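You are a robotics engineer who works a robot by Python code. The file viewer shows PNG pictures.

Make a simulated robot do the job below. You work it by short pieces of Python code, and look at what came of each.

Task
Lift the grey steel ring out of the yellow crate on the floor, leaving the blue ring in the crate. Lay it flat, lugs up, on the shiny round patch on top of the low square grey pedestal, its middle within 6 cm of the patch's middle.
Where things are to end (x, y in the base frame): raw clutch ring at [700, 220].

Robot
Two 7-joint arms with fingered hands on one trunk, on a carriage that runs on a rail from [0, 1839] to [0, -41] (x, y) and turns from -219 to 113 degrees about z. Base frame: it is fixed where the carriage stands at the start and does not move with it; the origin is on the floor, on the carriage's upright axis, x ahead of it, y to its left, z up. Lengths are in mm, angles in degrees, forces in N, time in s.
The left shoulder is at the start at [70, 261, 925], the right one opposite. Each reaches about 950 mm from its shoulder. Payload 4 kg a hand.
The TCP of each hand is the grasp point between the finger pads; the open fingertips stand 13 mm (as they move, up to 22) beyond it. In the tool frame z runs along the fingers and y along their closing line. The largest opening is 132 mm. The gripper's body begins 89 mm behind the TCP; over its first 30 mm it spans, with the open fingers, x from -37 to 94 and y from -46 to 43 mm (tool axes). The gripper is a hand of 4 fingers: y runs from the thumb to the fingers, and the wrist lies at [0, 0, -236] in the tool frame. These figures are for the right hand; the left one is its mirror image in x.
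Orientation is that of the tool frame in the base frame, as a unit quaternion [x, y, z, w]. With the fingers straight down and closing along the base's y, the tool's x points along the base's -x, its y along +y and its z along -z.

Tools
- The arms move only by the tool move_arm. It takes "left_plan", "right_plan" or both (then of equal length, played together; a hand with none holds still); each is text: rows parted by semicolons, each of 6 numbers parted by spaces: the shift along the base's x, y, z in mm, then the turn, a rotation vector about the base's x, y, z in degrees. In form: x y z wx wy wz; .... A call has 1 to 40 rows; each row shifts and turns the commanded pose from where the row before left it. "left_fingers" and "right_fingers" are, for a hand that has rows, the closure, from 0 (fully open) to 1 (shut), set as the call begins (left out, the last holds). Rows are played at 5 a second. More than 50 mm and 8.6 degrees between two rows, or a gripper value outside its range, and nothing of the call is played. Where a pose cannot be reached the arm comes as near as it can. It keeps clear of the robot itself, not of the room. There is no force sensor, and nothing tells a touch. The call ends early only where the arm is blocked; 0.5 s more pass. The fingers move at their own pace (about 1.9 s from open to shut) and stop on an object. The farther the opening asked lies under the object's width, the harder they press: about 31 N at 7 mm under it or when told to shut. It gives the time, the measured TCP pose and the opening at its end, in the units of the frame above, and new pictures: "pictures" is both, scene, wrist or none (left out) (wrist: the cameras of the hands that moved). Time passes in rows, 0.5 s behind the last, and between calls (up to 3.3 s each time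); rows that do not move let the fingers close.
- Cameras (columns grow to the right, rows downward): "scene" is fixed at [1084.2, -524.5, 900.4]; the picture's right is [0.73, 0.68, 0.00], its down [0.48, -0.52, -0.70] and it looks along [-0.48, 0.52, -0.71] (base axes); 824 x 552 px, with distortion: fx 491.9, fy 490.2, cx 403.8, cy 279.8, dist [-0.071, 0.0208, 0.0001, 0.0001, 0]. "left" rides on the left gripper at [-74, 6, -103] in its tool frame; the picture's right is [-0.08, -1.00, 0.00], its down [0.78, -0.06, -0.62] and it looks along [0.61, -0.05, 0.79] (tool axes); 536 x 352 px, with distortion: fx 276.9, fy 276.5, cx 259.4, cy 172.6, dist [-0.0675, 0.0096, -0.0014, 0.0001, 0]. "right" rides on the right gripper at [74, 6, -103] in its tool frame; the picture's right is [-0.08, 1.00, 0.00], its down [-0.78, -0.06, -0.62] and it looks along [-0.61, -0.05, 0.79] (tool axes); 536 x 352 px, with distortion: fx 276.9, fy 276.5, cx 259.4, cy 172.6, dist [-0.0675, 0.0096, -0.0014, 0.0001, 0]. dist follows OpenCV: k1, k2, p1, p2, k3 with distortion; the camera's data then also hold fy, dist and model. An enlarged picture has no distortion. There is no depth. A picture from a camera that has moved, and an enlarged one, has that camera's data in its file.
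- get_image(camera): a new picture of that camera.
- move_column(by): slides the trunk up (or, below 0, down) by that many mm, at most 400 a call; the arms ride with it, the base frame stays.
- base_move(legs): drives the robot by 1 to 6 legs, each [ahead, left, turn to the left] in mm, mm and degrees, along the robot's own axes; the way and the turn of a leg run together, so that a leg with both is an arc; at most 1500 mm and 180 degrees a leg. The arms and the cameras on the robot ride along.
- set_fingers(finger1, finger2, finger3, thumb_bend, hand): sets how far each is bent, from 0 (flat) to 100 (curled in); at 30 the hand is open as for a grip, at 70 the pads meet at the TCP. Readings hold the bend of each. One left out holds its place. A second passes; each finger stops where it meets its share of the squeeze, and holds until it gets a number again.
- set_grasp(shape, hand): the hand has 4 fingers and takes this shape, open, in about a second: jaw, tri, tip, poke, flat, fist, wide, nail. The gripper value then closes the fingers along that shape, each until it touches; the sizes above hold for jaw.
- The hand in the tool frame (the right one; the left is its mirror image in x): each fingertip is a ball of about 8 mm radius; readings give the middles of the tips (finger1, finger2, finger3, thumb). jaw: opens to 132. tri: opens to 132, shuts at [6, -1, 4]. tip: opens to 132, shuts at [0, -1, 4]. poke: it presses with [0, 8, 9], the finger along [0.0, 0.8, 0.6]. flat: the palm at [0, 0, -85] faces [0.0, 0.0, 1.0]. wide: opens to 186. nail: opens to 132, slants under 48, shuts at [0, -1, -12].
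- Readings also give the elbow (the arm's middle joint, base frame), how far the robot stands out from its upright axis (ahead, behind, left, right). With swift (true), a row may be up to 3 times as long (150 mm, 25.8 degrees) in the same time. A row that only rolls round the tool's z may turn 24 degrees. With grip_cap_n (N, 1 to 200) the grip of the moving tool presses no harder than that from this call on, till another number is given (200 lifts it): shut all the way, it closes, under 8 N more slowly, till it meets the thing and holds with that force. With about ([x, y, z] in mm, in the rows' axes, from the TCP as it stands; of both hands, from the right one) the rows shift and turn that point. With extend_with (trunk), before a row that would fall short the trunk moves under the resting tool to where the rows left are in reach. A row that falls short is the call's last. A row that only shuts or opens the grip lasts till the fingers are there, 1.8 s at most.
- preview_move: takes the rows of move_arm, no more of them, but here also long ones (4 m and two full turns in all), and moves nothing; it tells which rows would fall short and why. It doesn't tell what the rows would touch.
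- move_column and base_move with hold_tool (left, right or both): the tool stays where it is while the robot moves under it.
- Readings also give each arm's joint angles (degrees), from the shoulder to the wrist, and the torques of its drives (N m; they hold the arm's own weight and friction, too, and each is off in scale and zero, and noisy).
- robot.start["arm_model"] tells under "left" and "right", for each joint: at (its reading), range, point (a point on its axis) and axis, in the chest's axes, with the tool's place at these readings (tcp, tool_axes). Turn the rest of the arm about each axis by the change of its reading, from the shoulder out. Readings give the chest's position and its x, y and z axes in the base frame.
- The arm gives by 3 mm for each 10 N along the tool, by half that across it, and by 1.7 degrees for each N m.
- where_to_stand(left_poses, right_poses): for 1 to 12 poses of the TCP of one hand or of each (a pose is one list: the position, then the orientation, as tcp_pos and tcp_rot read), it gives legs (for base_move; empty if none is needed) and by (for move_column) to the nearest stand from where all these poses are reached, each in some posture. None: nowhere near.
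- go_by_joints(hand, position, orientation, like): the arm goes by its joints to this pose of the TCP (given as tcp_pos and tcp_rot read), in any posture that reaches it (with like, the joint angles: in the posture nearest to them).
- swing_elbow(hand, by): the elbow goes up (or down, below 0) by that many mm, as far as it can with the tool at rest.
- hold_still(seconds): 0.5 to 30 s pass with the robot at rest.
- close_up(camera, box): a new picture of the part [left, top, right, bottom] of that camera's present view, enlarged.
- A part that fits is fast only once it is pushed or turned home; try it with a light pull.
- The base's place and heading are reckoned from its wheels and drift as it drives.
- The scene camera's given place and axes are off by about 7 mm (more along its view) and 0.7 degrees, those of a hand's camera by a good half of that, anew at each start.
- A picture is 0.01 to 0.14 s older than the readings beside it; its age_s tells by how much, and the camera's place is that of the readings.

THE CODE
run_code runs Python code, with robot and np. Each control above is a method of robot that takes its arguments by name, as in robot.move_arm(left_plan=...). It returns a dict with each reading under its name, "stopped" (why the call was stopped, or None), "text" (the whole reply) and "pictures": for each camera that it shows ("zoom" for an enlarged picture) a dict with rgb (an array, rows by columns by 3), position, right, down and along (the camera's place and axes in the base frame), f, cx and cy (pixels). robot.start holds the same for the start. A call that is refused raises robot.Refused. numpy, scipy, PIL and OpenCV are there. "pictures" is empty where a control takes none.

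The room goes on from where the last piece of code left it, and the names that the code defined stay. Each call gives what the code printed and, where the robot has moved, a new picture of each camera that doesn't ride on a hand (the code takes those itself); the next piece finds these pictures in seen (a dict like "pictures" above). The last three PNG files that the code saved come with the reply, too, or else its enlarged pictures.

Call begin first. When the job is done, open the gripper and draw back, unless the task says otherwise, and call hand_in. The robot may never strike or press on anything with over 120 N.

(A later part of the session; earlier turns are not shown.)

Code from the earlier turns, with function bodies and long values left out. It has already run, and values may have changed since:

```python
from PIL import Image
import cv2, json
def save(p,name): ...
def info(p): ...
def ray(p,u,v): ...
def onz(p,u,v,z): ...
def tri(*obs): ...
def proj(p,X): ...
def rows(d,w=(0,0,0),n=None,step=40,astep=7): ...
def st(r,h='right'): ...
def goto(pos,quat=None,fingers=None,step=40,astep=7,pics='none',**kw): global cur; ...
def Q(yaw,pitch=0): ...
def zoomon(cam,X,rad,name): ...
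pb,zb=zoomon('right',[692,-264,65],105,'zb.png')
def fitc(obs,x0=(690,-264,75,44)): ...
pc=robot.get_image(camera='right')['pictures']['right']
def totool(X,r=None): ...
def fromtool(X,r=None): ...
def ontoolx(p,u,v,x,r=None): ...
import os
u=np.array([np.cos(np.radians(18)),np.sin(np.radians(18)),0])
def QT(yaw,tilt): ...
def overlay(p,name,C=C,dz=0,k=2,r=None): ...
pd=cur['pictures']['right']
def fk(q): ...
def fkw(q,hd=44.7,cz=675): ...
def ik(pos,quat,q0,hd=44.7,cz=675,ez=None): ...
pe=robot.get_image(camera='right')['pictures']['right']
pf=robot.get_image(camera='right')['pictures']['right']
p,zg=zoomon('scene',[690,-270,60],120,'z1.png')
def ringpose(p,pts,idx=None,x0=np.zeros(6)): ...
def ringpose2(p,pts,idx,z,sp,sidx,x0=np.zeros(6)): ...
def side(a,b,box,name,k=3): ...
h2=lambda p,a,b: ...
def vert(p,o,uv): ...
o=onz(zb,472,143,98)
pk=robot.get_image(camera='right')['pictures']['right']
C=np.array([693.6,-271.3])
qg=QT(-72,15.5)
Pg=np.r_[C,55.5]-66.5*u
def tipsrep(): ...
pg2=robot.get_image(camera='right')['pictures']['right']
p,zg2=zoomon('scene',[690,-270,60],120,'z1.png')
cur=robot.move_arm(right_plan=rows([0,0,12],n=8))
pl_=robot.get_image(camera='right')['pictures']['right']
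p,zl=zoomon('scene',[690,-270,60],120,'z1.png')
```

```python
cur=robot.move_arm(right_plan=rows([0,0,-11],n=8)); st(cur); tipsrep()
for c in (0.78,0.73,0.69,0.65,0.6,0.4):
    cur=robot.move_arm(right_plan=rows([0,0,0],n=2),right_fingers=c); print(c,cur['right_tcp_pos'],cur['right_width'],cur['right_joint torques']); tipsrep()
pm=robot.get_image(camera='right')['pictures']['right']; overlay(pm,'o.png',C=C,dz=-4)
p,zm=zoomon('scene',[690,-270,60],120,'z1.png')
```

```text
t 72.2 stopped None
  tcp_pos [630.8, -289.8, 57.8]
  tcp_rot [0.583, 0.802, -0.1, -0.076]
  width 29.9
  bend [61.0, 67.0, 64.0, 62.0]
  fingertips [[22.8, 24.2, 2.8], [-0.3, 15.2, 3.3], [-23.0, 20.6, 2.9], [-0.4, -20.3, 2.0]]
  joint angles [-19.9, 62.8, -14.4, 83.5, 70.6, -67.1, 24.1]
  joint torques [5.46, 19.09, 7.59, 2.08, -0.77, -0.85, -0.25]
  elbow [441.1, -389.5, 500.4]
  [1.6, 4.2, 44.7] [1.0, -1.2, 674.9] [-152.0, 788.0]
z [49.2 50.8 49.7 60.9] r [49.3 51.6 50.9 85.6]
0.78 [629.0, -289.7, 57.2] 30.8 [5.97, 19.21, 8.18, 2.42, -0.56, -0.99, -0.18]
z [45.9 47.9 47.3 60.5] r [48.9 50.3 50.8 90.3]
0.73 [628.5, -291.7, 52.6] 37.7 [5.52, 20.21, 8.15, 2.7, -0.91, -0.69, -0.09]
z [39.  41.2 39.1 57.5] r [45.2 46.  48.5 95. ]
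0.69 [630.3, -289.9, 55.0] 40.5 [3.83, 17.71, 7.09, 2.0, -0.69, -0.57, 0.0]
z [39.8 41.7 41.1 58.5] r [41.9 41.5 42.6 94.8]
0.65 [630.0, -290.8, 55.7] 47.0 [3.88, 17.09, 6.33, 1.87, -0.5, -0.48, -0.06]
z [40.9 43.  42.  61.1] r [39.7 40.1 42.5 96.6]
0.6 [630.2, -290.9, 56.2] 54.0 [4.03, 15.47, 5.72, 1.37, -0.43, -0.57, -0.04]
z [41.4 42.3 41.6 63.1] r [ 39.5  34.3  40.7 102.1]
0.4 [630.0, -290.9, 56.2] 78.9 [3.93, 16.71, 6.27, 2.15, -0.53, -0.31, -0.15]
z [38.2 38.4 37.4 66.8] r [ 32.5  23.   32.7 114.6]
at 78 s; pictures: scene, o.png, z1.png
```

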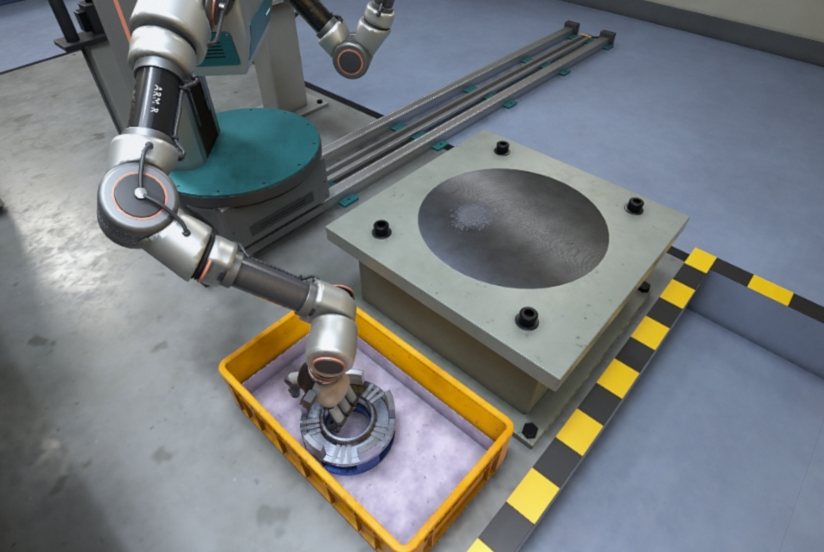

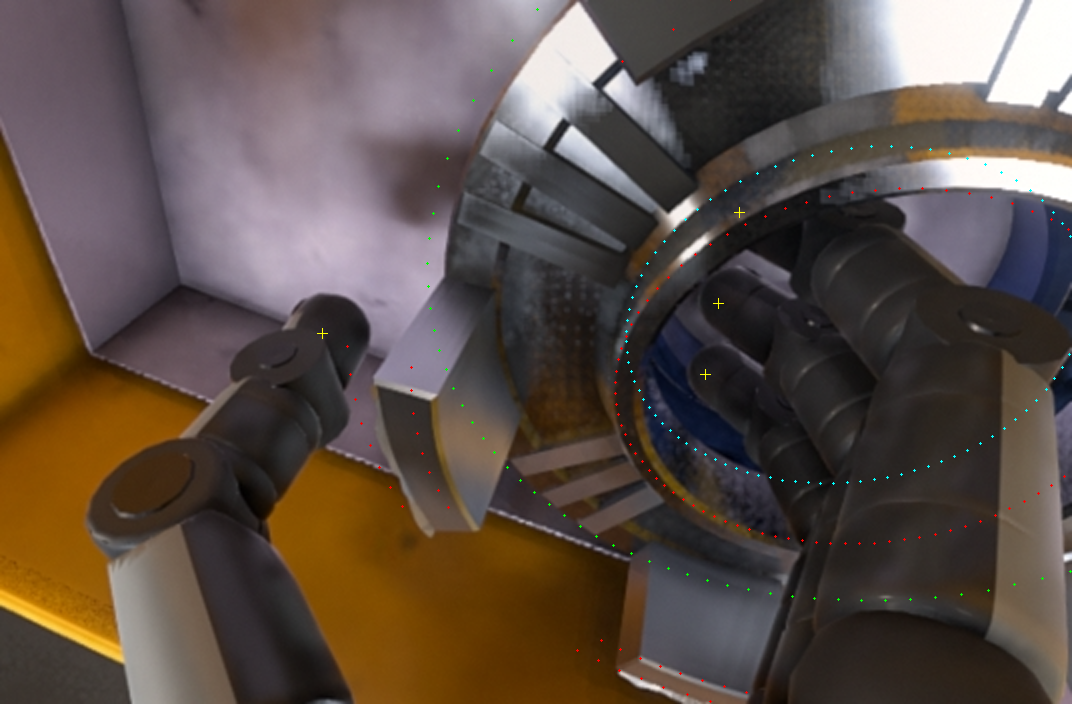

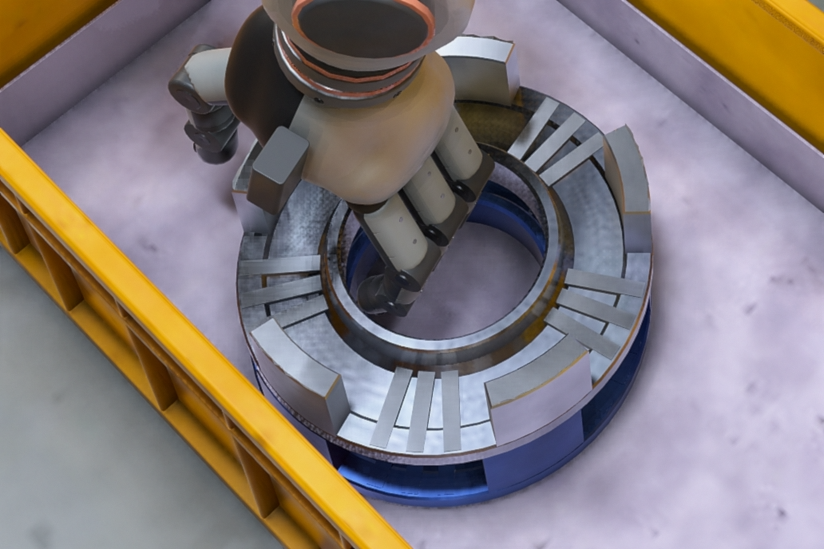

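```python
def jz(q,off=np.zeros(3)):
    p0,R0,_=fkw(q);o=[]
    for i in range(7):
        qq=np.array(q,float);qq[i]+=.01;p,R,_=fkw(qq);o.append(((p+R@R0.T@off)[2]-(p0+off)[2])/np.radians(.01)/1000)
    return np.round(o,3)
print('Nm per N at tcp',jz(cur['right_joint angles']),'at ring centre',jz(cur['right_joint angles'],65*u))
cur=robot.move_arm(right_plan=rows([0,0,0],n=2),right_fingers=0.33)
cur=robot.move_arm(right_plan=rows([0,0,14],n=8)); st(cur)
cur=robot.move_arm(right_plan=rows([0,0,50],n=8)); st(cur)
goto([680,-275,230],Q(-47)); st(cur)
ims=[];H={}
for b in (70,85,100):
    cur=robot.set_fingers(finger1=b,finger2=30,finger3=b,thumb_bend=b,hand='right'); cur=robot.hold_still(seconds=0.7); print(b,cur['right_bend'],cur['right_fingertips'])
    p,z=zoomon('scene',fromtool([0,0,-30]),70,'t.png'); w=robot.get_image(camera='right')['pictures']['right']
    H[b]=(cur,z,w); ims.append(np.hstack([cv2.resize(z['rgb'],(528,352)),w['rgb']]))
os.remove('t.png');Image.fromarray(np.vstack(ims)).save('a.png')
```

```text
Nm per N at tcp [ 0.172  0.369  0.209  0.057 -0.029 -0.058 -0.   ] at ring centre [ 0.23   0.396  0.264  0.068 -0.053  0.002 -0.   ]
t 80.7 stopped None
  tcp_pos [629.4, -290.2, 70.8]
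  tcp_rot [0.583, 0.801, -0.109, -0.079]
  width 85.0
  bend [44.0, 43.0, 43.0, 45.0]
  fingertips [[22.6, 51.8, 4.8], [-0.2, 52.3, 4.2], [-22.7, 50.7, 5.7], [0.1, -54.2, 2.9]]
  joint angles [-20.8, 64.3, -13.7, 85.0, 72.0, -68.6, 24.7]
  joint torques [2.97, 16.62, 6.52, 1.62, -0.44, -0.36, -0.13]
  elbow [445.1, -391.9, 510.1]
  [1.6, 4.2, 44.7] [0.3, 0.3, 675.8] [-152.0, 788.0]
t 82.6 stopped None
  tcp_pos [630.1, -290.0, 120.6]
  tcp_rot [0.583, 0.801, -0.109, -0.079]
  width 85.0
  bend [43.0, 43.0, 43.0, 45.0]
  fingertips [[22.6, 51.8, 4.8], [-0.2, 52.3, 4.2], [-22.7, 50.7, 5.7], [0.1, -54.2, 2.9]]
  joint angles [-31.5, 72.5, -6.5, 93.6, 77.8, -66.8, 28.9]
  joint torques [4.63, 14.55, 6.75, 0.84, -0.41, -0.4, -0.18]
  elbow [460.3, -410.0, 561.0]
  [1.6, 4.2, 44.7] [0.2, 0.3, 675.9] [-152.0, 788.0]
t 84.1 stopped None
  tcp_pos [679.4, -275.5, 231.2]
  tcp_rot [0.399, 0.917, 0.001, -0.001]
  width 85.0
  bend [43.0, 43.0, 43.0, 45.0]
  fingertips [[22.6, 51.8, 4.8], [-0.2, 52.3, 4.2], [-22.7, 50.7, 5.7], [0.1, -54.2, 2.9]]
  joint angles [-52.4, 63.1, 33.8, 109.4, 67.1, -75.8, 5.3]
  joint torques [1.43, 10.97, 8.36, 2.8, -0.76, 0.09, -0.12]
  elbow [400.4, -449.2, 560.3]
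  [1.6, 4.2, 44.7] [-1.3, 0.4, 674.1] [-152.0, 788.0]
70 [70.0, 30.0, 70.0, 70.0] [[22.8, 7.3, 5.7], [0.4, 73.8, 4.9], [-22.4, 9.1, 4.8], [0.2, -10.1, 4.0]]
85 [85.0, 30.0, 85.0, 84.0] [[23.2, -13.9, -17.6], [0.4, 73.8, 4.9], [-22.5, -14.6, -16.5], [-0.3, 12.8, -13.9]]
100 [100.0, 30.0, 100.0, 100.0] [[23.4, -22.7, -43.5], [0.4, 73.8, 4.9], [-23.2, -22.1, -43.6], [0.4, 26.0, -40.4]]
at 90 s; pictures: scene, a.png
```

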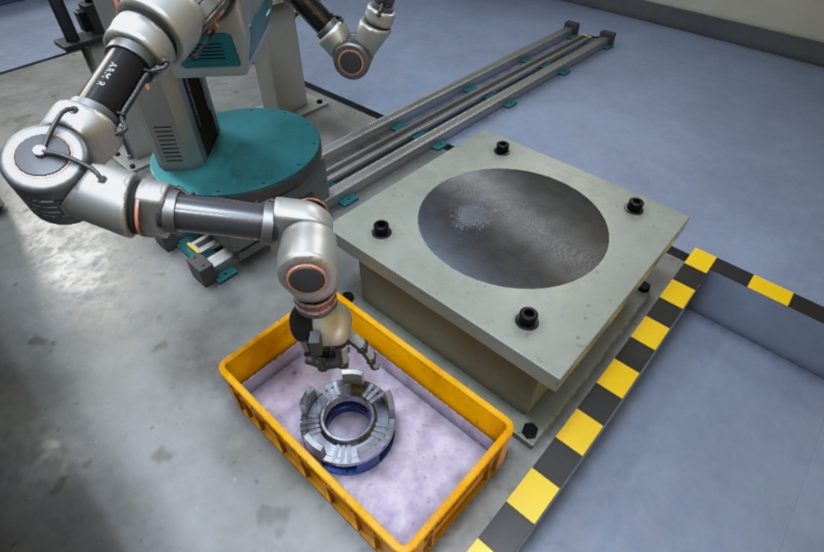

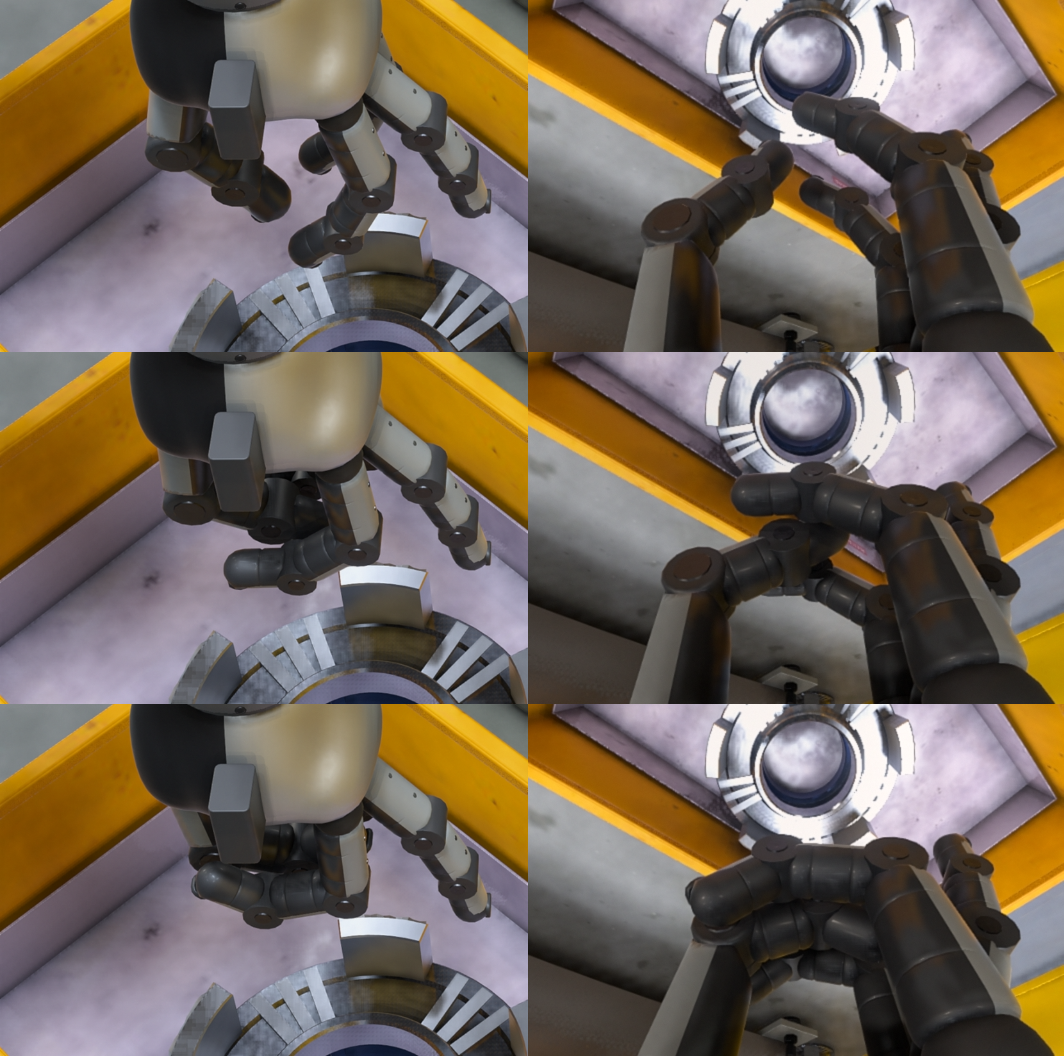

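```python
cur=robot.set_grasp(shape='jaw',hand='right')
A0=164.0
u=-np.array([np.cos(np.radians(A0)),np.sin(np.radians(A0)),0]); yaw=A0-270
C=np.array([696.0,-270.5]); qg=QT(yaw,24); Pg=np.r_[C,58.5]-66.5*u; print(u,Pg)
def overlay(p,name,C,rot=0,k=2,r=None):
    im=cv2.resize(p['rgb'],None,fx=k,fy=k,interpolation=cv2.INTER_CUBIC).copy()
    def arc(R,z,a0=0,a1=360,col=(255,0,0),n=90):
        a=np.radians(np.linspace(a0,a1,n)+rot);q=proj(p,np.c_[C[0]+R*np.cos(a),C[1]+R*np.sin(a),np.full(n,z)])
        for x,y in (q+.5)*k-.5+[10,-2]: cv2.circle(im,(int(round(x)),int(round(y))),1,col,-1)
    arc(43.6,72);arc(43.6,51.5,col=(0,255,255));arc(88.5,60.5,col=(0,255,0))
    for a in (-18,54,126,198,270): arc(88.5,95,a-14.5,a+14.5,n=8);arc(77,95,a-14.5,a+14.5,n=8)
    for x,y in (proj(p,fromtool((r or cur)['right_fingertips'],r))+.5)*k-.5+[10,-2]: cv2.drawMarker(im,(int(x),int(y)),(255,255,0),cv2.MARKER_CROSS,10)
    Image.fromarray(im).save(name)
goto(Pg+[0,0,150],qg,fingers=0.4); st(cur)
goto(Pg+[0,0,75],qg,step=15); st(cur); tipsrep()
pn=robot.get_image(camera='right')['pictures']['right']; overlay(pn,'o.png',C,2)
print(robot.preview_move(right_plan='0 0 -75 0 0 0')['text'])
```

```text
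[ 0.9612617  -0.27563736 -0.        ] [ 632.07609722 -252.17011584   58.5       ]
t 93.3 stopped None
  tcp_pos [630.8, -252.2, 209.2]
  tcp_rot [0.782, 0.588, -0.125, -0.168]
  width 78.6
  bend [46.0, 46.0, 46.0, 47.0]
  fingertips [[22.9, 46.7, 5.8], [0.1, 47.0, 4.8], [-23.0, 47.0, 5.3], [0.7, -49.2, 3.8]]
  joint angles [-34.7, 64.4, 20.9, 96.4, 87.2, -90.2, 55.4]
  joint torques [3.66, 15.15, 7.87, 1.91, -0.37, -0.27, -0.1]
  elbow [430.5, -423.2, 534.0]
  [1.6, 4.2, 44.7] [-1.2, 0.4, 674.3] [-152.0, 788.0]
t 94.9 stopped None
  tcp_pos [631.3, -251.4, 134.7]
  tcp_rot [0.781, 0.589, -0.125, -0.166]
  width 78.6
  bend [46.0, 46.0, 46.0, 47.0]
  fingertips [[22.9, 46.7, 5.8], [0.1, 47.0, 4.8], [-23.0, 47.0, 5.3], [0.7, -49.2, 3.8]]
  joint angles [-22.3, 60.7, 4.8, 86.1, 82.2, -84.9, 50.4]
  joint torques [3.4, 15.95, 7.03, 3.25, -0.46, -0.32, -0.02]
  elbow [435.6, -395.5, 494.0]
  [1.6, 4.2, 44.7] [-1.2, 0.4, 674.3] [-152.0, 788.0]
z [110.4 111.2 110.7 151.2] r [ 35.9  26.5  34.8 114. ]
every row is in reach
right fingertips at the last pose, as now bent (base frame): [[678.0, -240.0, 34.0], [672.0, -263.0, 35.0], [666.0, -285.0, 35.0], [588.0, -239.0, 75.0]]
at 95 s; pictures: scene, o.png
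```

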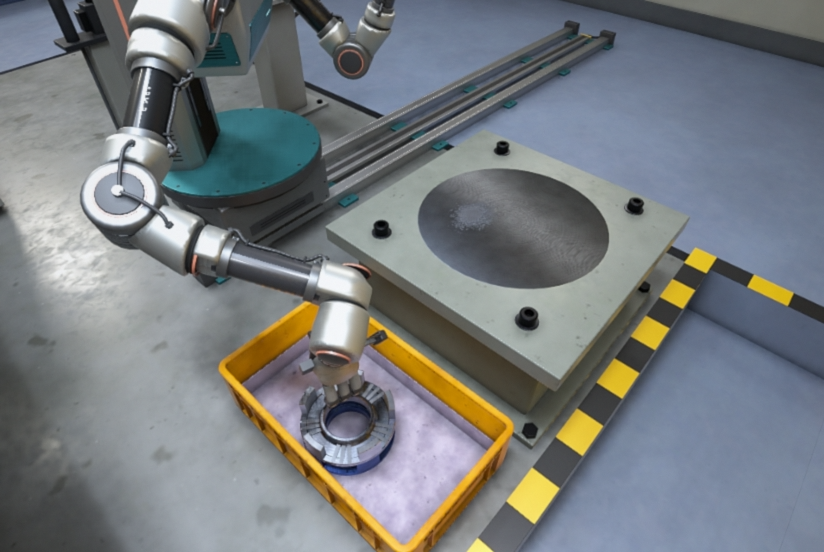

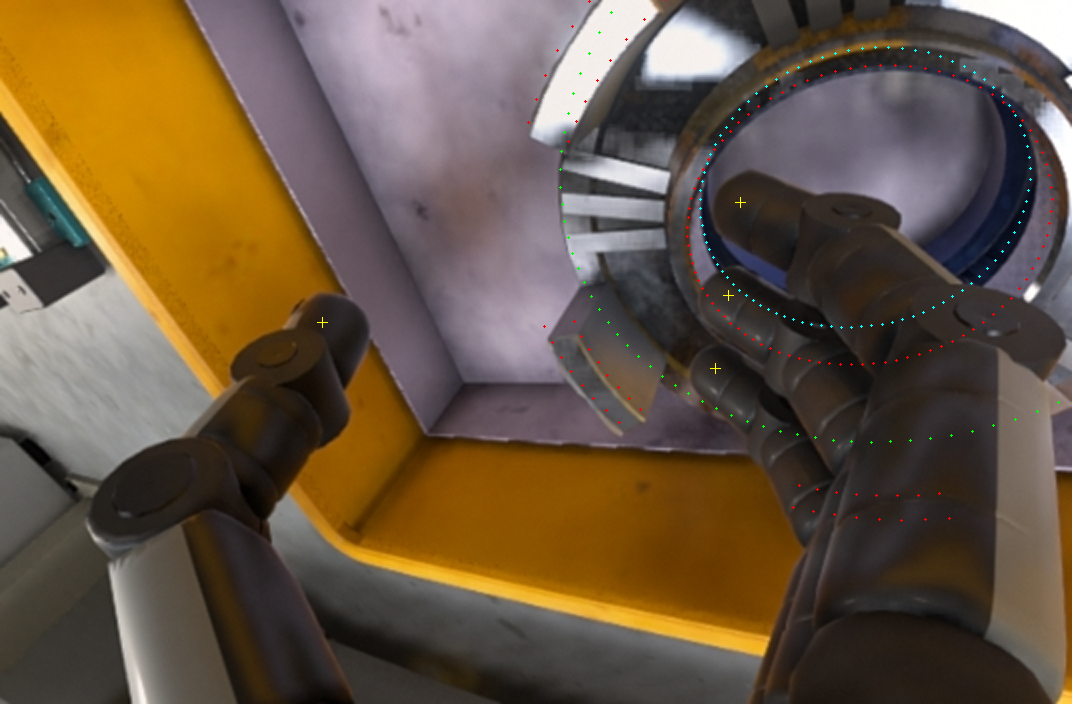

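```python
C=np.array([695.6,-271.8]); Pg=np.r_[C,59.5]-66.5*u
goto(Pg+9*u+[0,0,50],qg,step=10)
goto(Pg+9*u+[0,0,2],qg,step=6); tipsrep()
goto(Pg,qg,step=2); st(cur); tipsrep()
cur=robot.move_arm(right_plan=rows([0,0,0],n=3),right_fingers=0.55); st(cur); tipsrep()
po=robot.get_image(camera='right')['pictures']['right']; overlay(po,'o.png',C,4)
p,zo=zoomon('scene',[690,-270,60],120,'z1.png')
```

```text
z [39.4 40.2 39.7 80. ] r [ 27.8  15.6  28.2 103.2]
t 99.3 stopped None
  tcp_pos [629.7, -253.5, 59.2]
  tcp_rot [0.781, 0.589, -0.125, -0.164]
  width 78.6
  bend [46.0, 46.0, 46.0, 47.0]
  fingertips [[22.9, 46.7, 5.8], [0.1, 47.0, 4.8], [-23.0, 47.0, 5.3], [0.7, -49.2, 3.8]]
  joint angles [-11.0, 53.8, -5.5, 72.1, 76.3, -81.4, 43.0]
  joint torques [4.68, 17.18, 6.19, 2.67, -0.42, -0.24, -0.15]
  elbow [434.6, -358.0, 450.4]
  [1.6, 4.2, 44.7] [-1.3, 0.4, 674.3] [-152.0, 788.0]
z [35.  35.8 35.4 75.6] r [ 35.8  27.3  36.2 114.9]
t 100.9 stopped None
  tcp_pos [630.0, -253.3, 59.3]
  tcp_rot [0.781, 0.59, -0.124, -0.165]
  width 58.4
  bend [52.0, 52.0, 52.0, 52.0]
  fingertips [[23.4, 37.0, 5.6], [0.1, 36.5, 4.8], [-23.0, 37.0, 5.4], [0.0, -39.1, 4.4]]
  joint angles [-10.9, 53.8, -5.5, 72.0, 76.4, -81.4, 42.9]
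  joint torques [4.69, 16.55, 5.8, 2.47, -0.44, -0.35, -0.06]
  elbow [434.6, -358.0, 450.4]
  [1.6, 4.2, 44.7] [-1.3, 0.4, 674.3] [-152.0, 788.0]
z [39.3 40.2 39.4 71.1] r [ 43.3  36.7  43.2 105.7]
at 101 s; pictures: scene, o.png, z1.png
```

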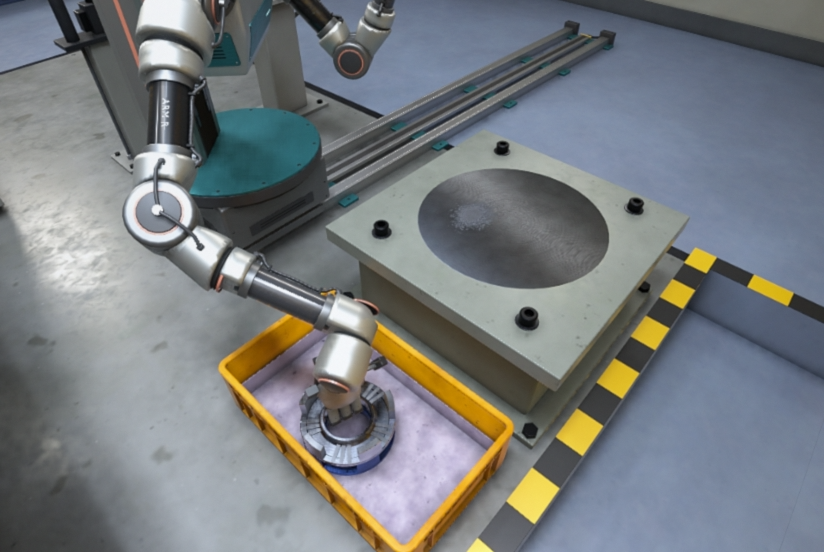

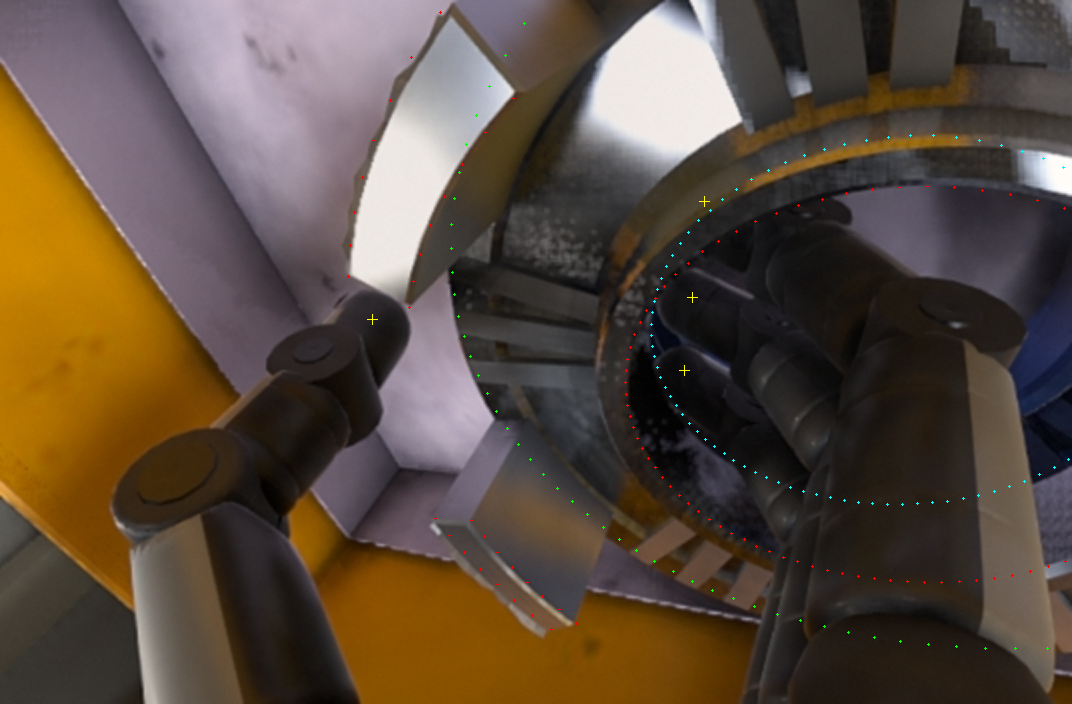

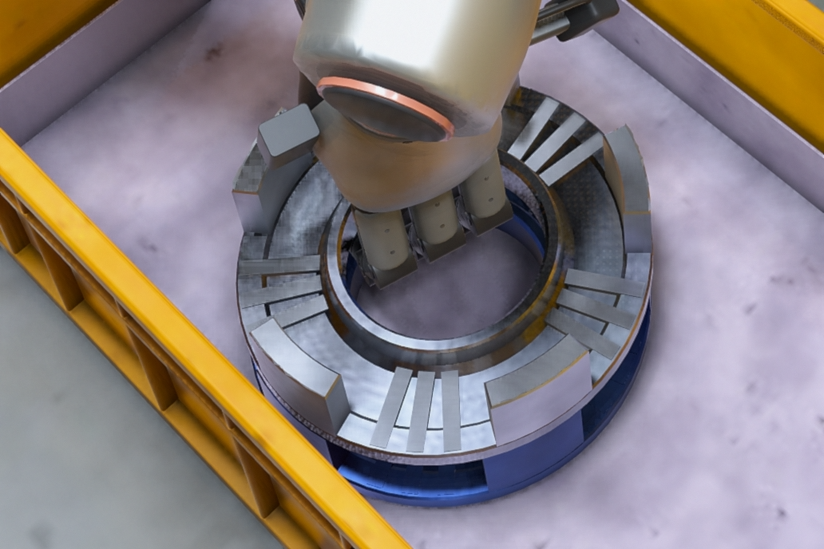

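```python
cur=robot.move_arm(right_plan=rows([0,0,2],n=2))
cur=robot.move_arm(right_plan=rows([0,0,0],n=6),right_fingers=1.0,grip_cap_n=8); st(cur); tipsrep()
pp=robot.get_image(camera='right')['pictures']['right']; overlay(pp,'o.png',C,4)
```

```text
t 104.1 stopped None
  tcp_pos [630.0, -253.8, 61.1]
  tcp_rot [0.781, 0.589, -0.127, -0.168]
  width 39.9
  bend [56.0, 58.0, 54.0, 60.0]
  fingertips [[21.8, 31.0, 5.2], [0.0, 28.2, 4.5], [-23.5, 33.7, 5.0], [0.6, -24.8, 4.0]]
  joint angles [-10.7, 53.8, -5.5, 71.7, 76.7, -81.8, 42.8]
  joint torques [4.88, 16.84, 6.38, 3.17, -0.32, -0.47, -0.12]
  elbow [438.8, -354.3, 450.1]
  [1.6, 4.2, 44.7] [-1.2, 0.3, 674.3] [-152.0, 788.0]
z [43.6 45.4 42.7 67.7] r [46.9 44.2 46.2 92.3]
at 104 s; pictures: scene, o.png
```

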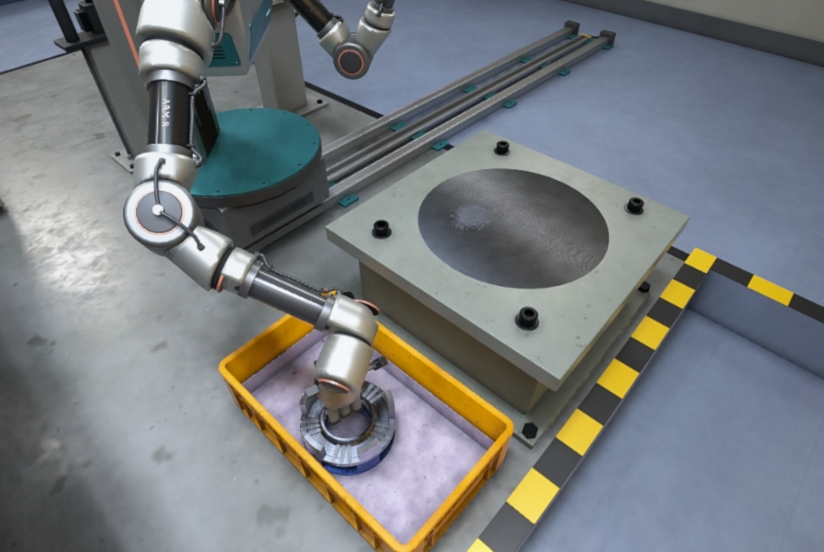

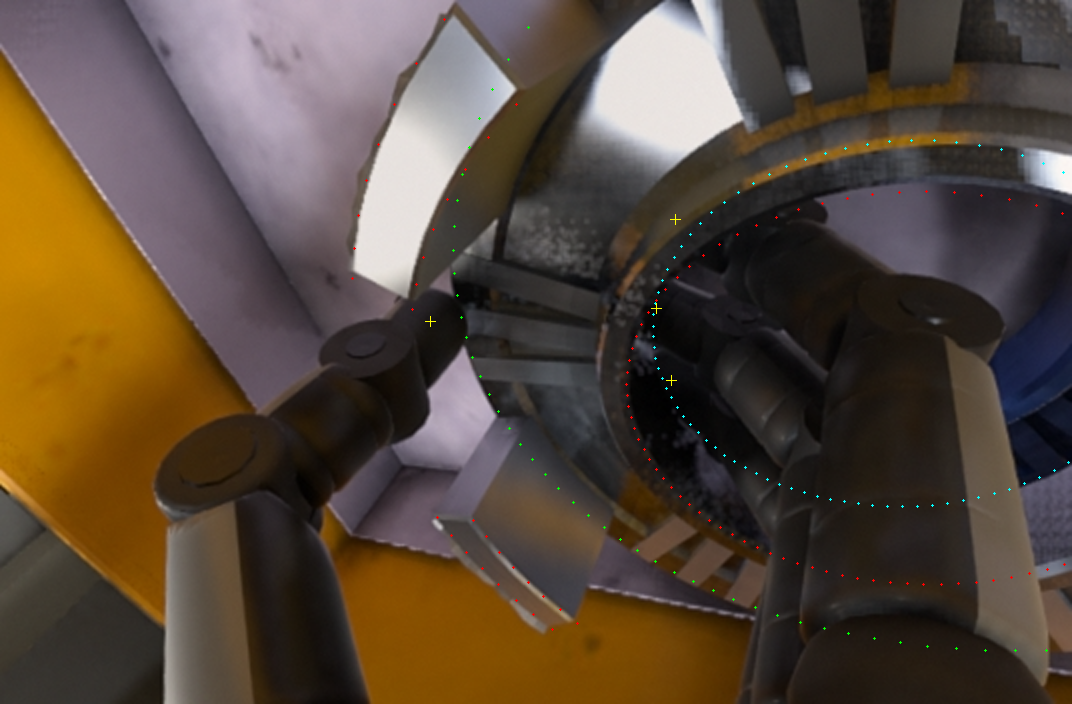

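```python
cur=robot.move_arm(right_plan=rows([0,0,0],n=5),right_fingers=1.0,grip_cap_n=200); st(cur); tipsrep()
pq=robot.get_image(camera='right')['pictures']['right']; overlay(pq,'o.png',C,4)
p,zq=zoomon('scene',[690,-270,60],120,'z1.png')
```

```text
t 105.2 stopped None
  tcp_pos [629.6, -253.9, 61.1]
  tcp_rot [0.779, 0.587, -0.134, -0.175]
  width 35.4
  bend [57.0, 59.0, 56.0, 62.0]
  fingertips [[23.1, 28.9, 5.4], [0.8, 25.9, 4.7], [-22.9, 30.8, 5.9], [0.5, -16.6, 0.0]]
  joint angles [-9.4, 53.7, -6.1, 70.2, 77.2, -83.0, 41.9]
  joint torques [4.53, 15.8, 5.25, 2.96, -0.32, -0.99, -0.1]
  elbow [445.1, -352.1, 449.9]
  [1.6, 4.2, 44.7] [-1.1, 0.3, 674.3] [-152.0, 788.0]
z [43.7 45.7 42.6 68.2] r [49.8 47.  49.3 83.4]
at 105 s; pictures: scene, o.png, z1.png
```

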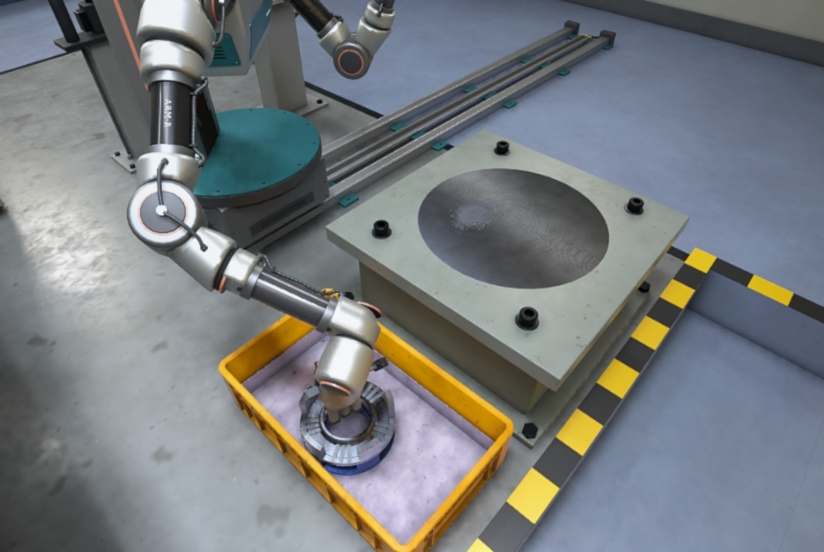

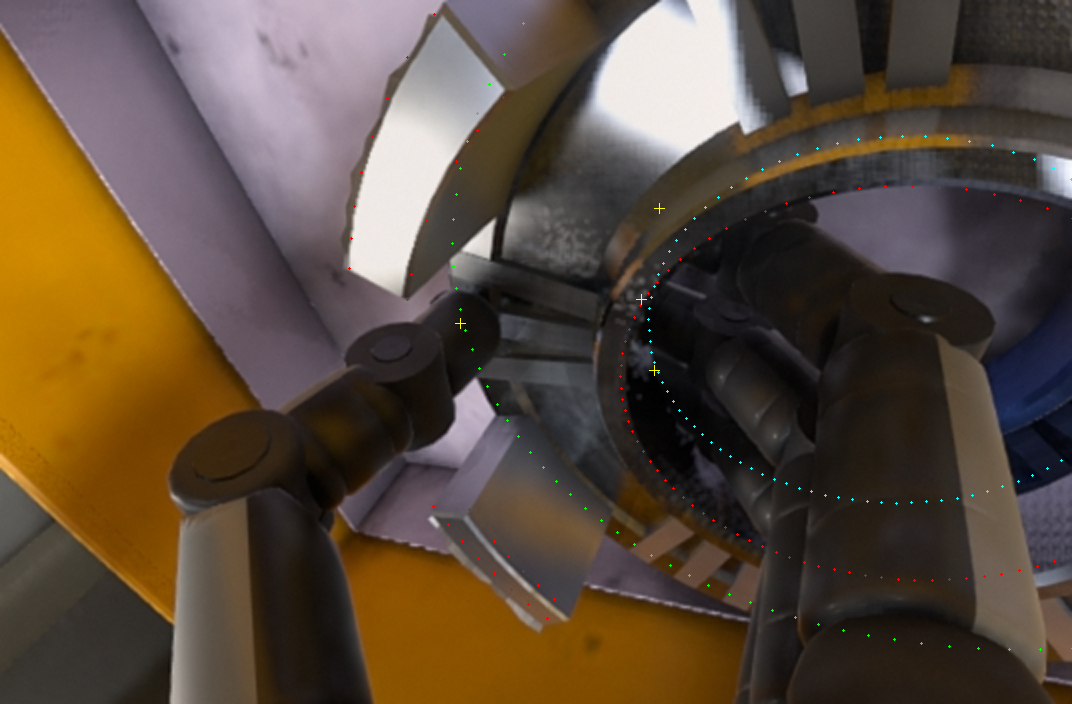

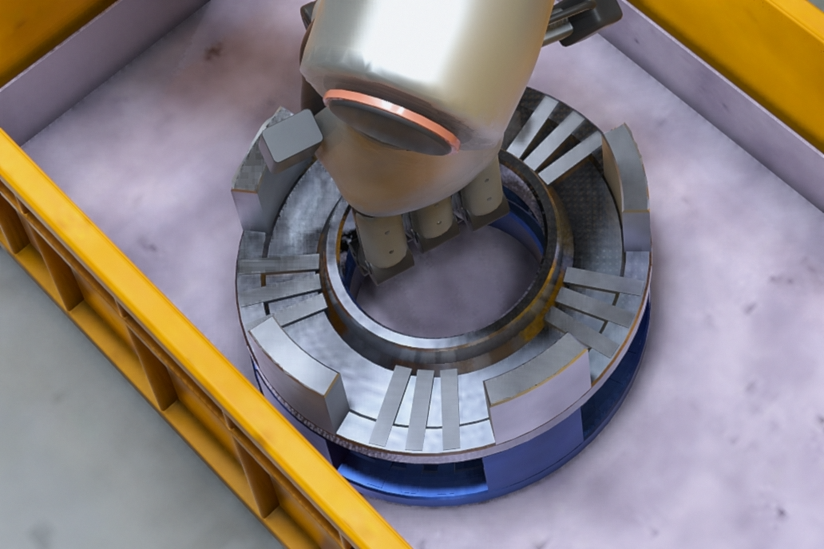

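```python
cur=robot.move_arm(right_plan=rows([0,0,12],n=8)); st(cur); tipsrep()
pr=robot.get_image(camera='right')['pictures']['right']; Image.fromarray(cv2.resize(pr['rgb'],None,fx=2,fy=2,interpolation=cv2.INTER_CUBIC)).save('r.png')
p,zr_=zoomon('scene',[690,-270,60],120,'z1.png')
side(zq,zr_,[440,200,680,520],'a.png',k=2.5)
```

```text
t 107.1 stopped None
  tcp_pos [627.8, -251.8, 65.4]
  tcp_rot [0.778, 0.586, -0.138, -0.181]
  width 35.3
  bend [57.0, 59.0, 56.0, 62.0]
  fingertips [[23.1, 29.4, 5.1], [0.3, 26.7, 5.4], [-23.5, 31.9, 5.9], [0.5, -16.6, 0.0]]
  joint angles [-10.1, 54.3, -5.4, 71.4, 78.3, -84.0, 42.4]
  joint torques [9.57, 24.7, 10.3, 4.13, -0.86, -1.04, -0.11]
  elbow [439.0, -355.0, 451.5]
  [1.6, 4.2, 44.7] [1.0, 0.0, 673.8] [-152.0, 788.0]
z [47.7 48.7 46.  72.8] r [52.2 49.2 50.3 85.6]
at 107 s; pictures: scene, r.png, z1.png, a.png
```

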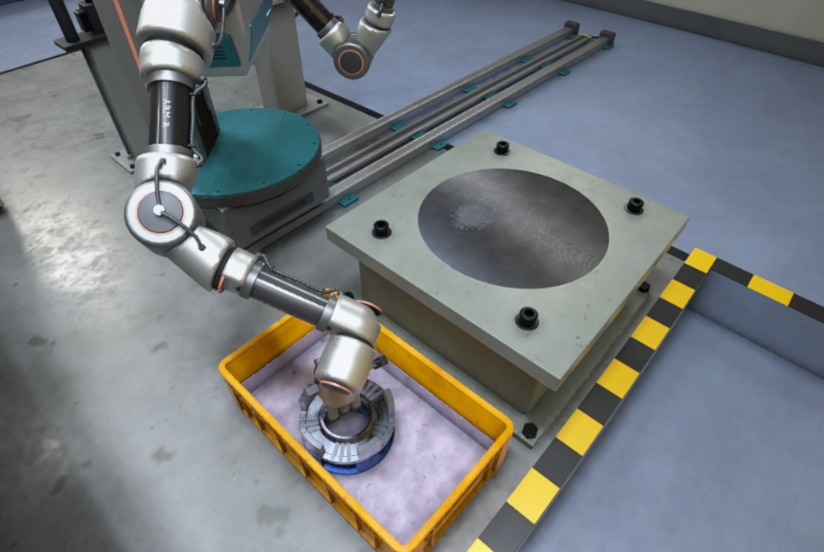

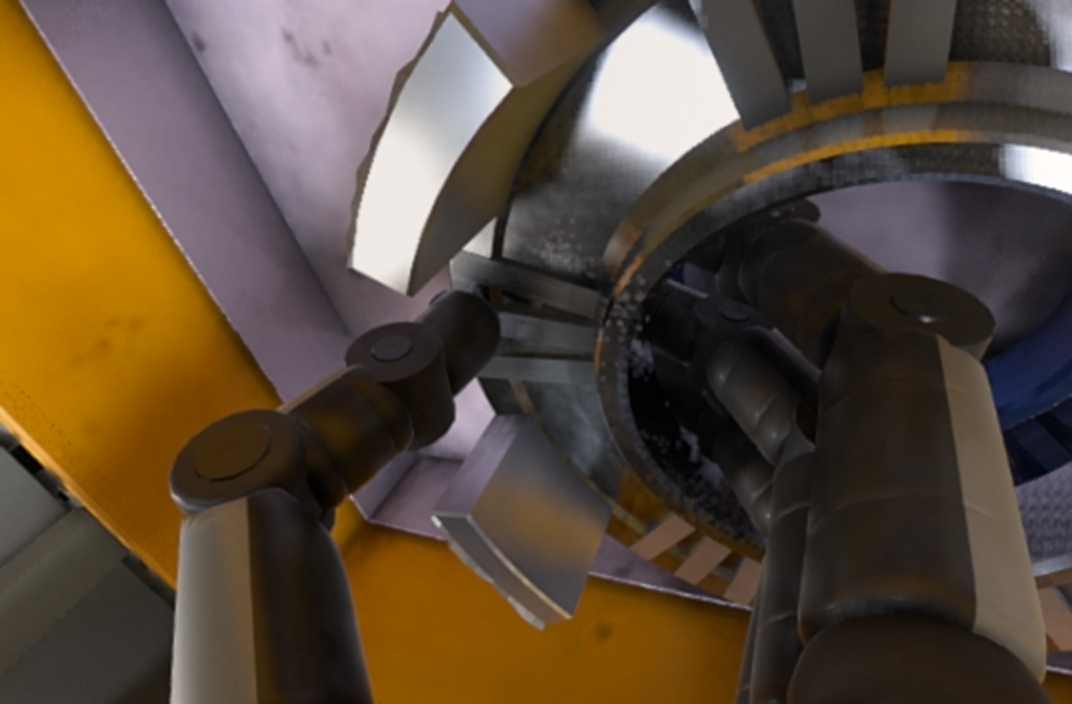

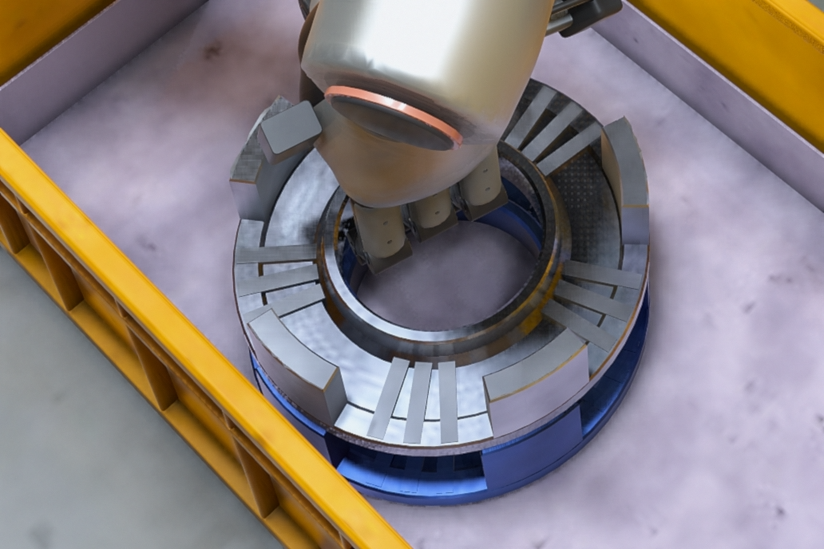

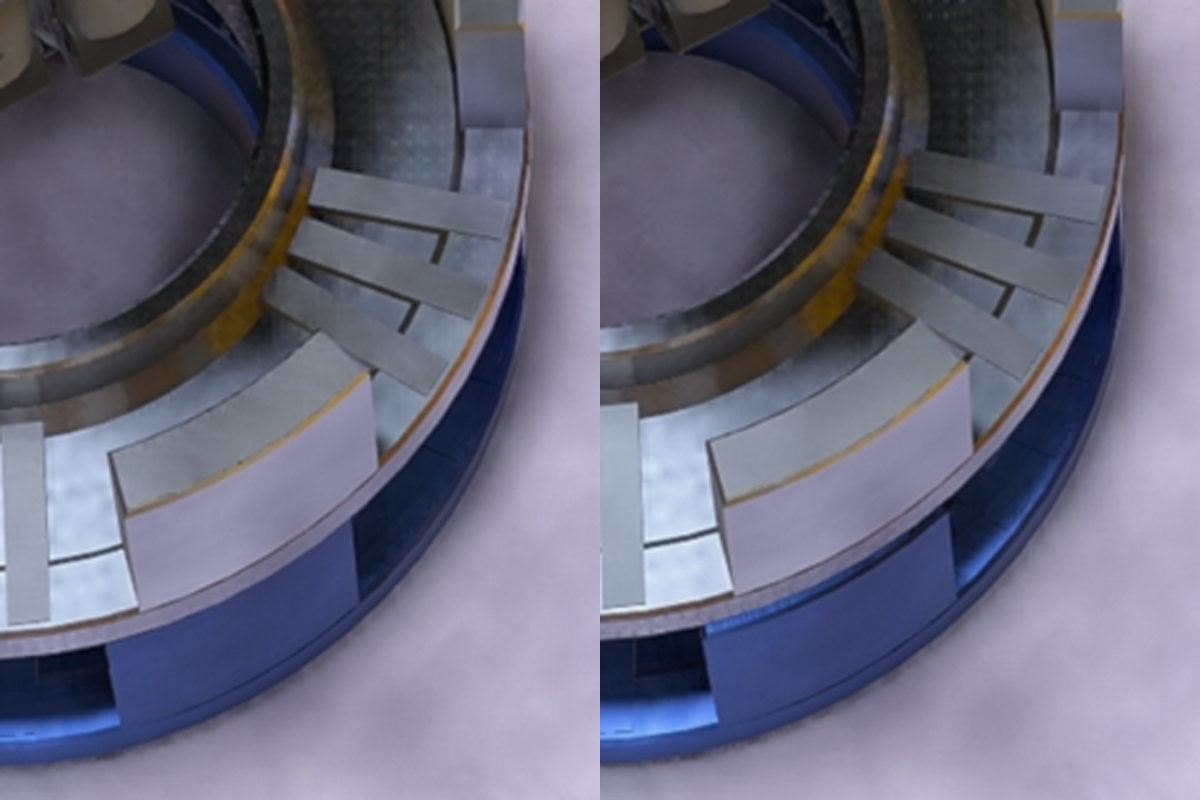

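```python
cur=robot.move_arm(right_plan=rows([0,0,8],n=6)); st(cur); tipsrep()
ps1=robot.get_image(camera='right')['pictures']['right']
cur=robot.hold_still(seconds=6); st(cur); tipsrep()
ps2=robot.get_image(camera='right')['pictures']['right']
def flow(a,b,pts):
    g=lambda p:cv2.cvtColor(p['rgb'],cv2.COLOR_RGB2GRAY)
    P=(np.array(pts,np.float32)/2).reshape(-1,1,2);q,s,e=cv2.calcOpticalFlowPyrLK(g(a),g(b),P,None,winSize=(15,15));return (q-P).reshape(-1,2).round(1).tolist()
FP=[(513,87),(410,293),(470,518),(742,127),(946,78),(700,540),(1003,160)]
print(flow(pr,ps1,FP));print(flow(ps1,ps2,FP))
Image.fromarray(cv2.resize(ps2['rgb'],None,fx=2,fy=2,interpolation=cv2.INTER_CUBIC)).save('r.png')
p,zs_=zoomon('scene',[690,-270,60],120,'z1.png')
```

```text
t 108.8 stopped None
  tcp_pos [628.4, -253.2, 79.4]
  tcp_rot [0.779, 0.589, -0.129, -0.171]
  width 34.8
  bend [56.0, 58.0, 56.0, 62.0]
  fingertips [[22.2, 30.6, 6.2], [0.3, 26.7, 5.4], [-23.5, 31.9, 5.9], [0.5, -16.6, 0.0]]
  joint angles [-14.0, 55.9, -2.9, 76.3, 78.5, -83.0, 45.0]
  joint torques [9.0, 23.82, 11.33, 4.66, -0.94, -0.87, -0.13]
  elbow [436.1, -368.7, 463.0]
  [1.6, 4.2, 44.7] [1.0, 0.0, 673.8] [-152.0, 788.0]
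z [61.  63.3 60.7 86.3] r [49.6 47.7 49.4 84.8]
t 114.8 stopped None
  tcp_pos [629.0, -253.4, 79.9]
  tcp_rot [0.78, 0.589, -0.125, -0.167]
  width 34.8
  bend [56.0, 58.0, 56.0, 62.0]
  fingertips [[22.2, 30.6, 6.2], [0.3, 26.7, 5.4], [-23.5, 31.9, 5.9], [0.5, -16.6, 0.0]]
  joint angles [-14.7, 56.0, -2.6, 77.1, 78.1, -82.4, 45.5]
  joint torques [8.84, 24.3, 11.48, 4.95, -1.03, -0.7, -0.08]
  elbow [432.8, -371.0, 462.3]
  [1.6, 4.2, 44.7] [1.1, 0.0, 673.8] [-152.0, 788.0]
z [61.8 64.1 61.5 86.7] r [48.8 46.9 48.7 84.2]
[[1.7000000476837158, 0.6000000238418579], [1.0, 0.30000001192092896], [1.0, 0.10000000149011612], [1.2000000476837158, 0.0], [0.699999988079071, -0.4000000059604645], [0.4000000059604645, -0.20000000298023224], [8.199999809265137, 0.6000000238418579]]
[[-0.20000000298023224, -0.699999988079071], [-0.10000000149011612, -0.10000000149011612], [-0.10000000149011612, 0.10000000149011612], [0.30000001192092896, -0.5], [-0.800000011920929, -0.5], [0.10000000149011612, 0.0], [2.5999999046325684, 0.6000000238418579]]
at 115 s; pictures: scene, r.png, z1.png
```

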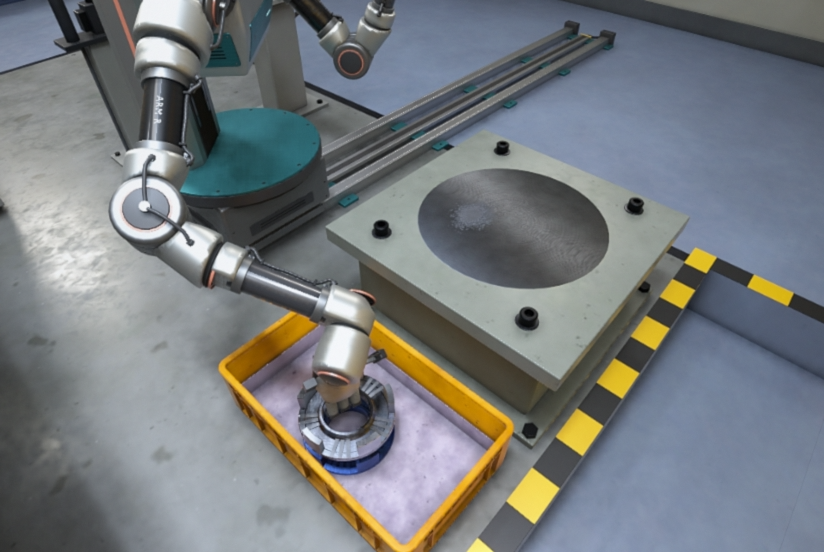

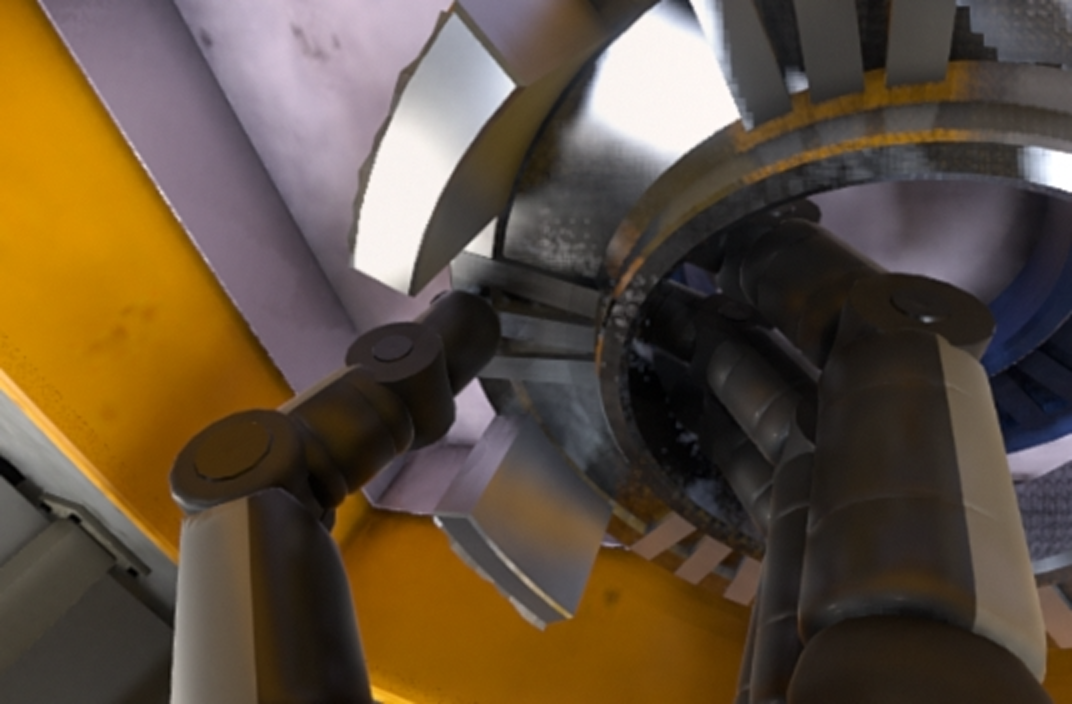

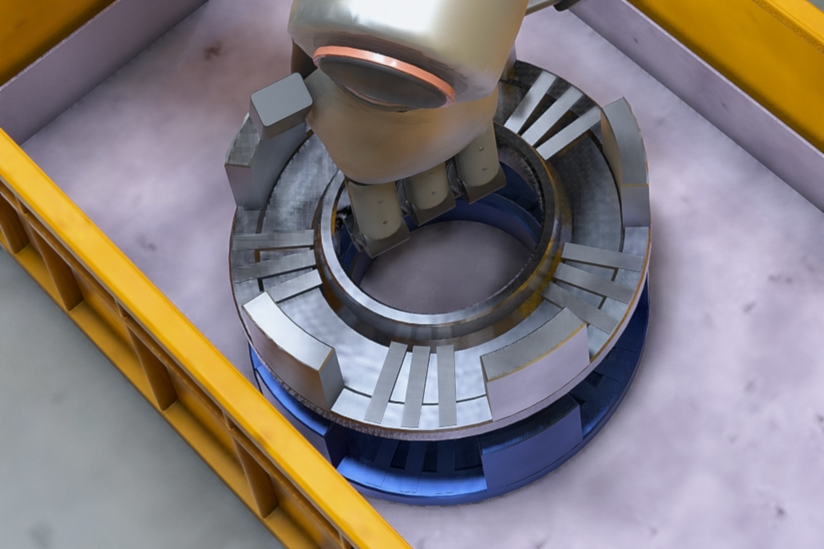

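```python
def chk(name=None):
    p=robot.get_image(camera='right')['pictures']['right']; f=np.array(flow(ps2,p,FP[:6])); print('ring drift px',f.round(1).tolist(),cur['right_bend'],cur['right_tcp_pos'])
    if name: Image.fromarray(cv2.resize(p['rgb'],None,fx=2,fy=2,interpolation=cv2.INTER_CUBIC)).save(name)
    return np.median(np.linalg.norm(f,axis=1))
def smooth(d,w=(0,0,0),n=20):
    s=np.sin(np.pi*(np.arange(n)+.5)/n);s/=s.sum()
    return ';'.join(' '.join('%.3f'%v for v in np.r_[d,w]*k) for k in s)
cur=robot.move_column(by=25); d=chk()
if d<3:
    cur=robot.move_arm(right_plan=smooth([0,15,50],n=12)); d=chk()
if d<3:
    cur=robot.move_column(by=185); d=chk('r.png')
st(cur)
print(robot.preview_move(right_plan=smooth([6,476,0],n=36)+';'+rows([0,0,-60],n=3))['text'])
```

```text
ring drift px [[-0.2, 0.1], [0.0, -0.3], [-0.3, -0.6], [-0.2, -0.3], [30.4, -1.0], [-0.4, 0.8]] [56.0, 58.0, 56.0, 62.0] [628.7, -253.5, 104.5]
ring drift px [[0.2, -0.3], [-0.0, 0.1], [-1.0, -0.8], [-1.8, 0.9], [-30.4, 18.9], [0.0, 0.3]] [56.0, 58.0, 56.0, 62.0] [629.5, -237.7, 155.3]
ring drift px [[0.4, -0.7], [-0.1, -0.2], [-49.4, -81.1], [-2.2, 0.8], [69.8, 16.5], [-0.0, 0.3]] [56.0, 58.0, 56.0, 62.0] [630.9, -238.5, 340.2]
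t 121.7 stopped None
  tcp_pos [630.9, -238.5, 340.2]
  tcp_rot [0.78, 0.589, -0.125, -0.167]
  width 34.8
  bend [56.0, 58.0, 56.0, 62.0]
  fingertips [[22.2, 30.6, 6.2], [0.3, 26.7, 5.4], [-23.5, 31.9, 5.9], [0.5, -16.6, 0.0]]
  joint angles [-20.7, 60.2, 3.1, 86.9, 81.4, -84.8, 51.9]
  joint torques [9.34, 23.76, 13.15, 5.07, -0.95, -0.77, -0.11]
  elbow [436.8, -391.2, 702.7]
  [1.6, 4.2, 44.7] [2.1, -1.0, 886.0] [-362.0, 578.0]
every row is in reach
right fingertips at the last pose, as now bent (base frame): [[667.0, 253.0, 263.0], [658.0, 231.0, 264.0], [656.0, 208.0, 263.0], [622.0, 242.0, 287.0]]
at 122 s; pictures: scene, r.png
```

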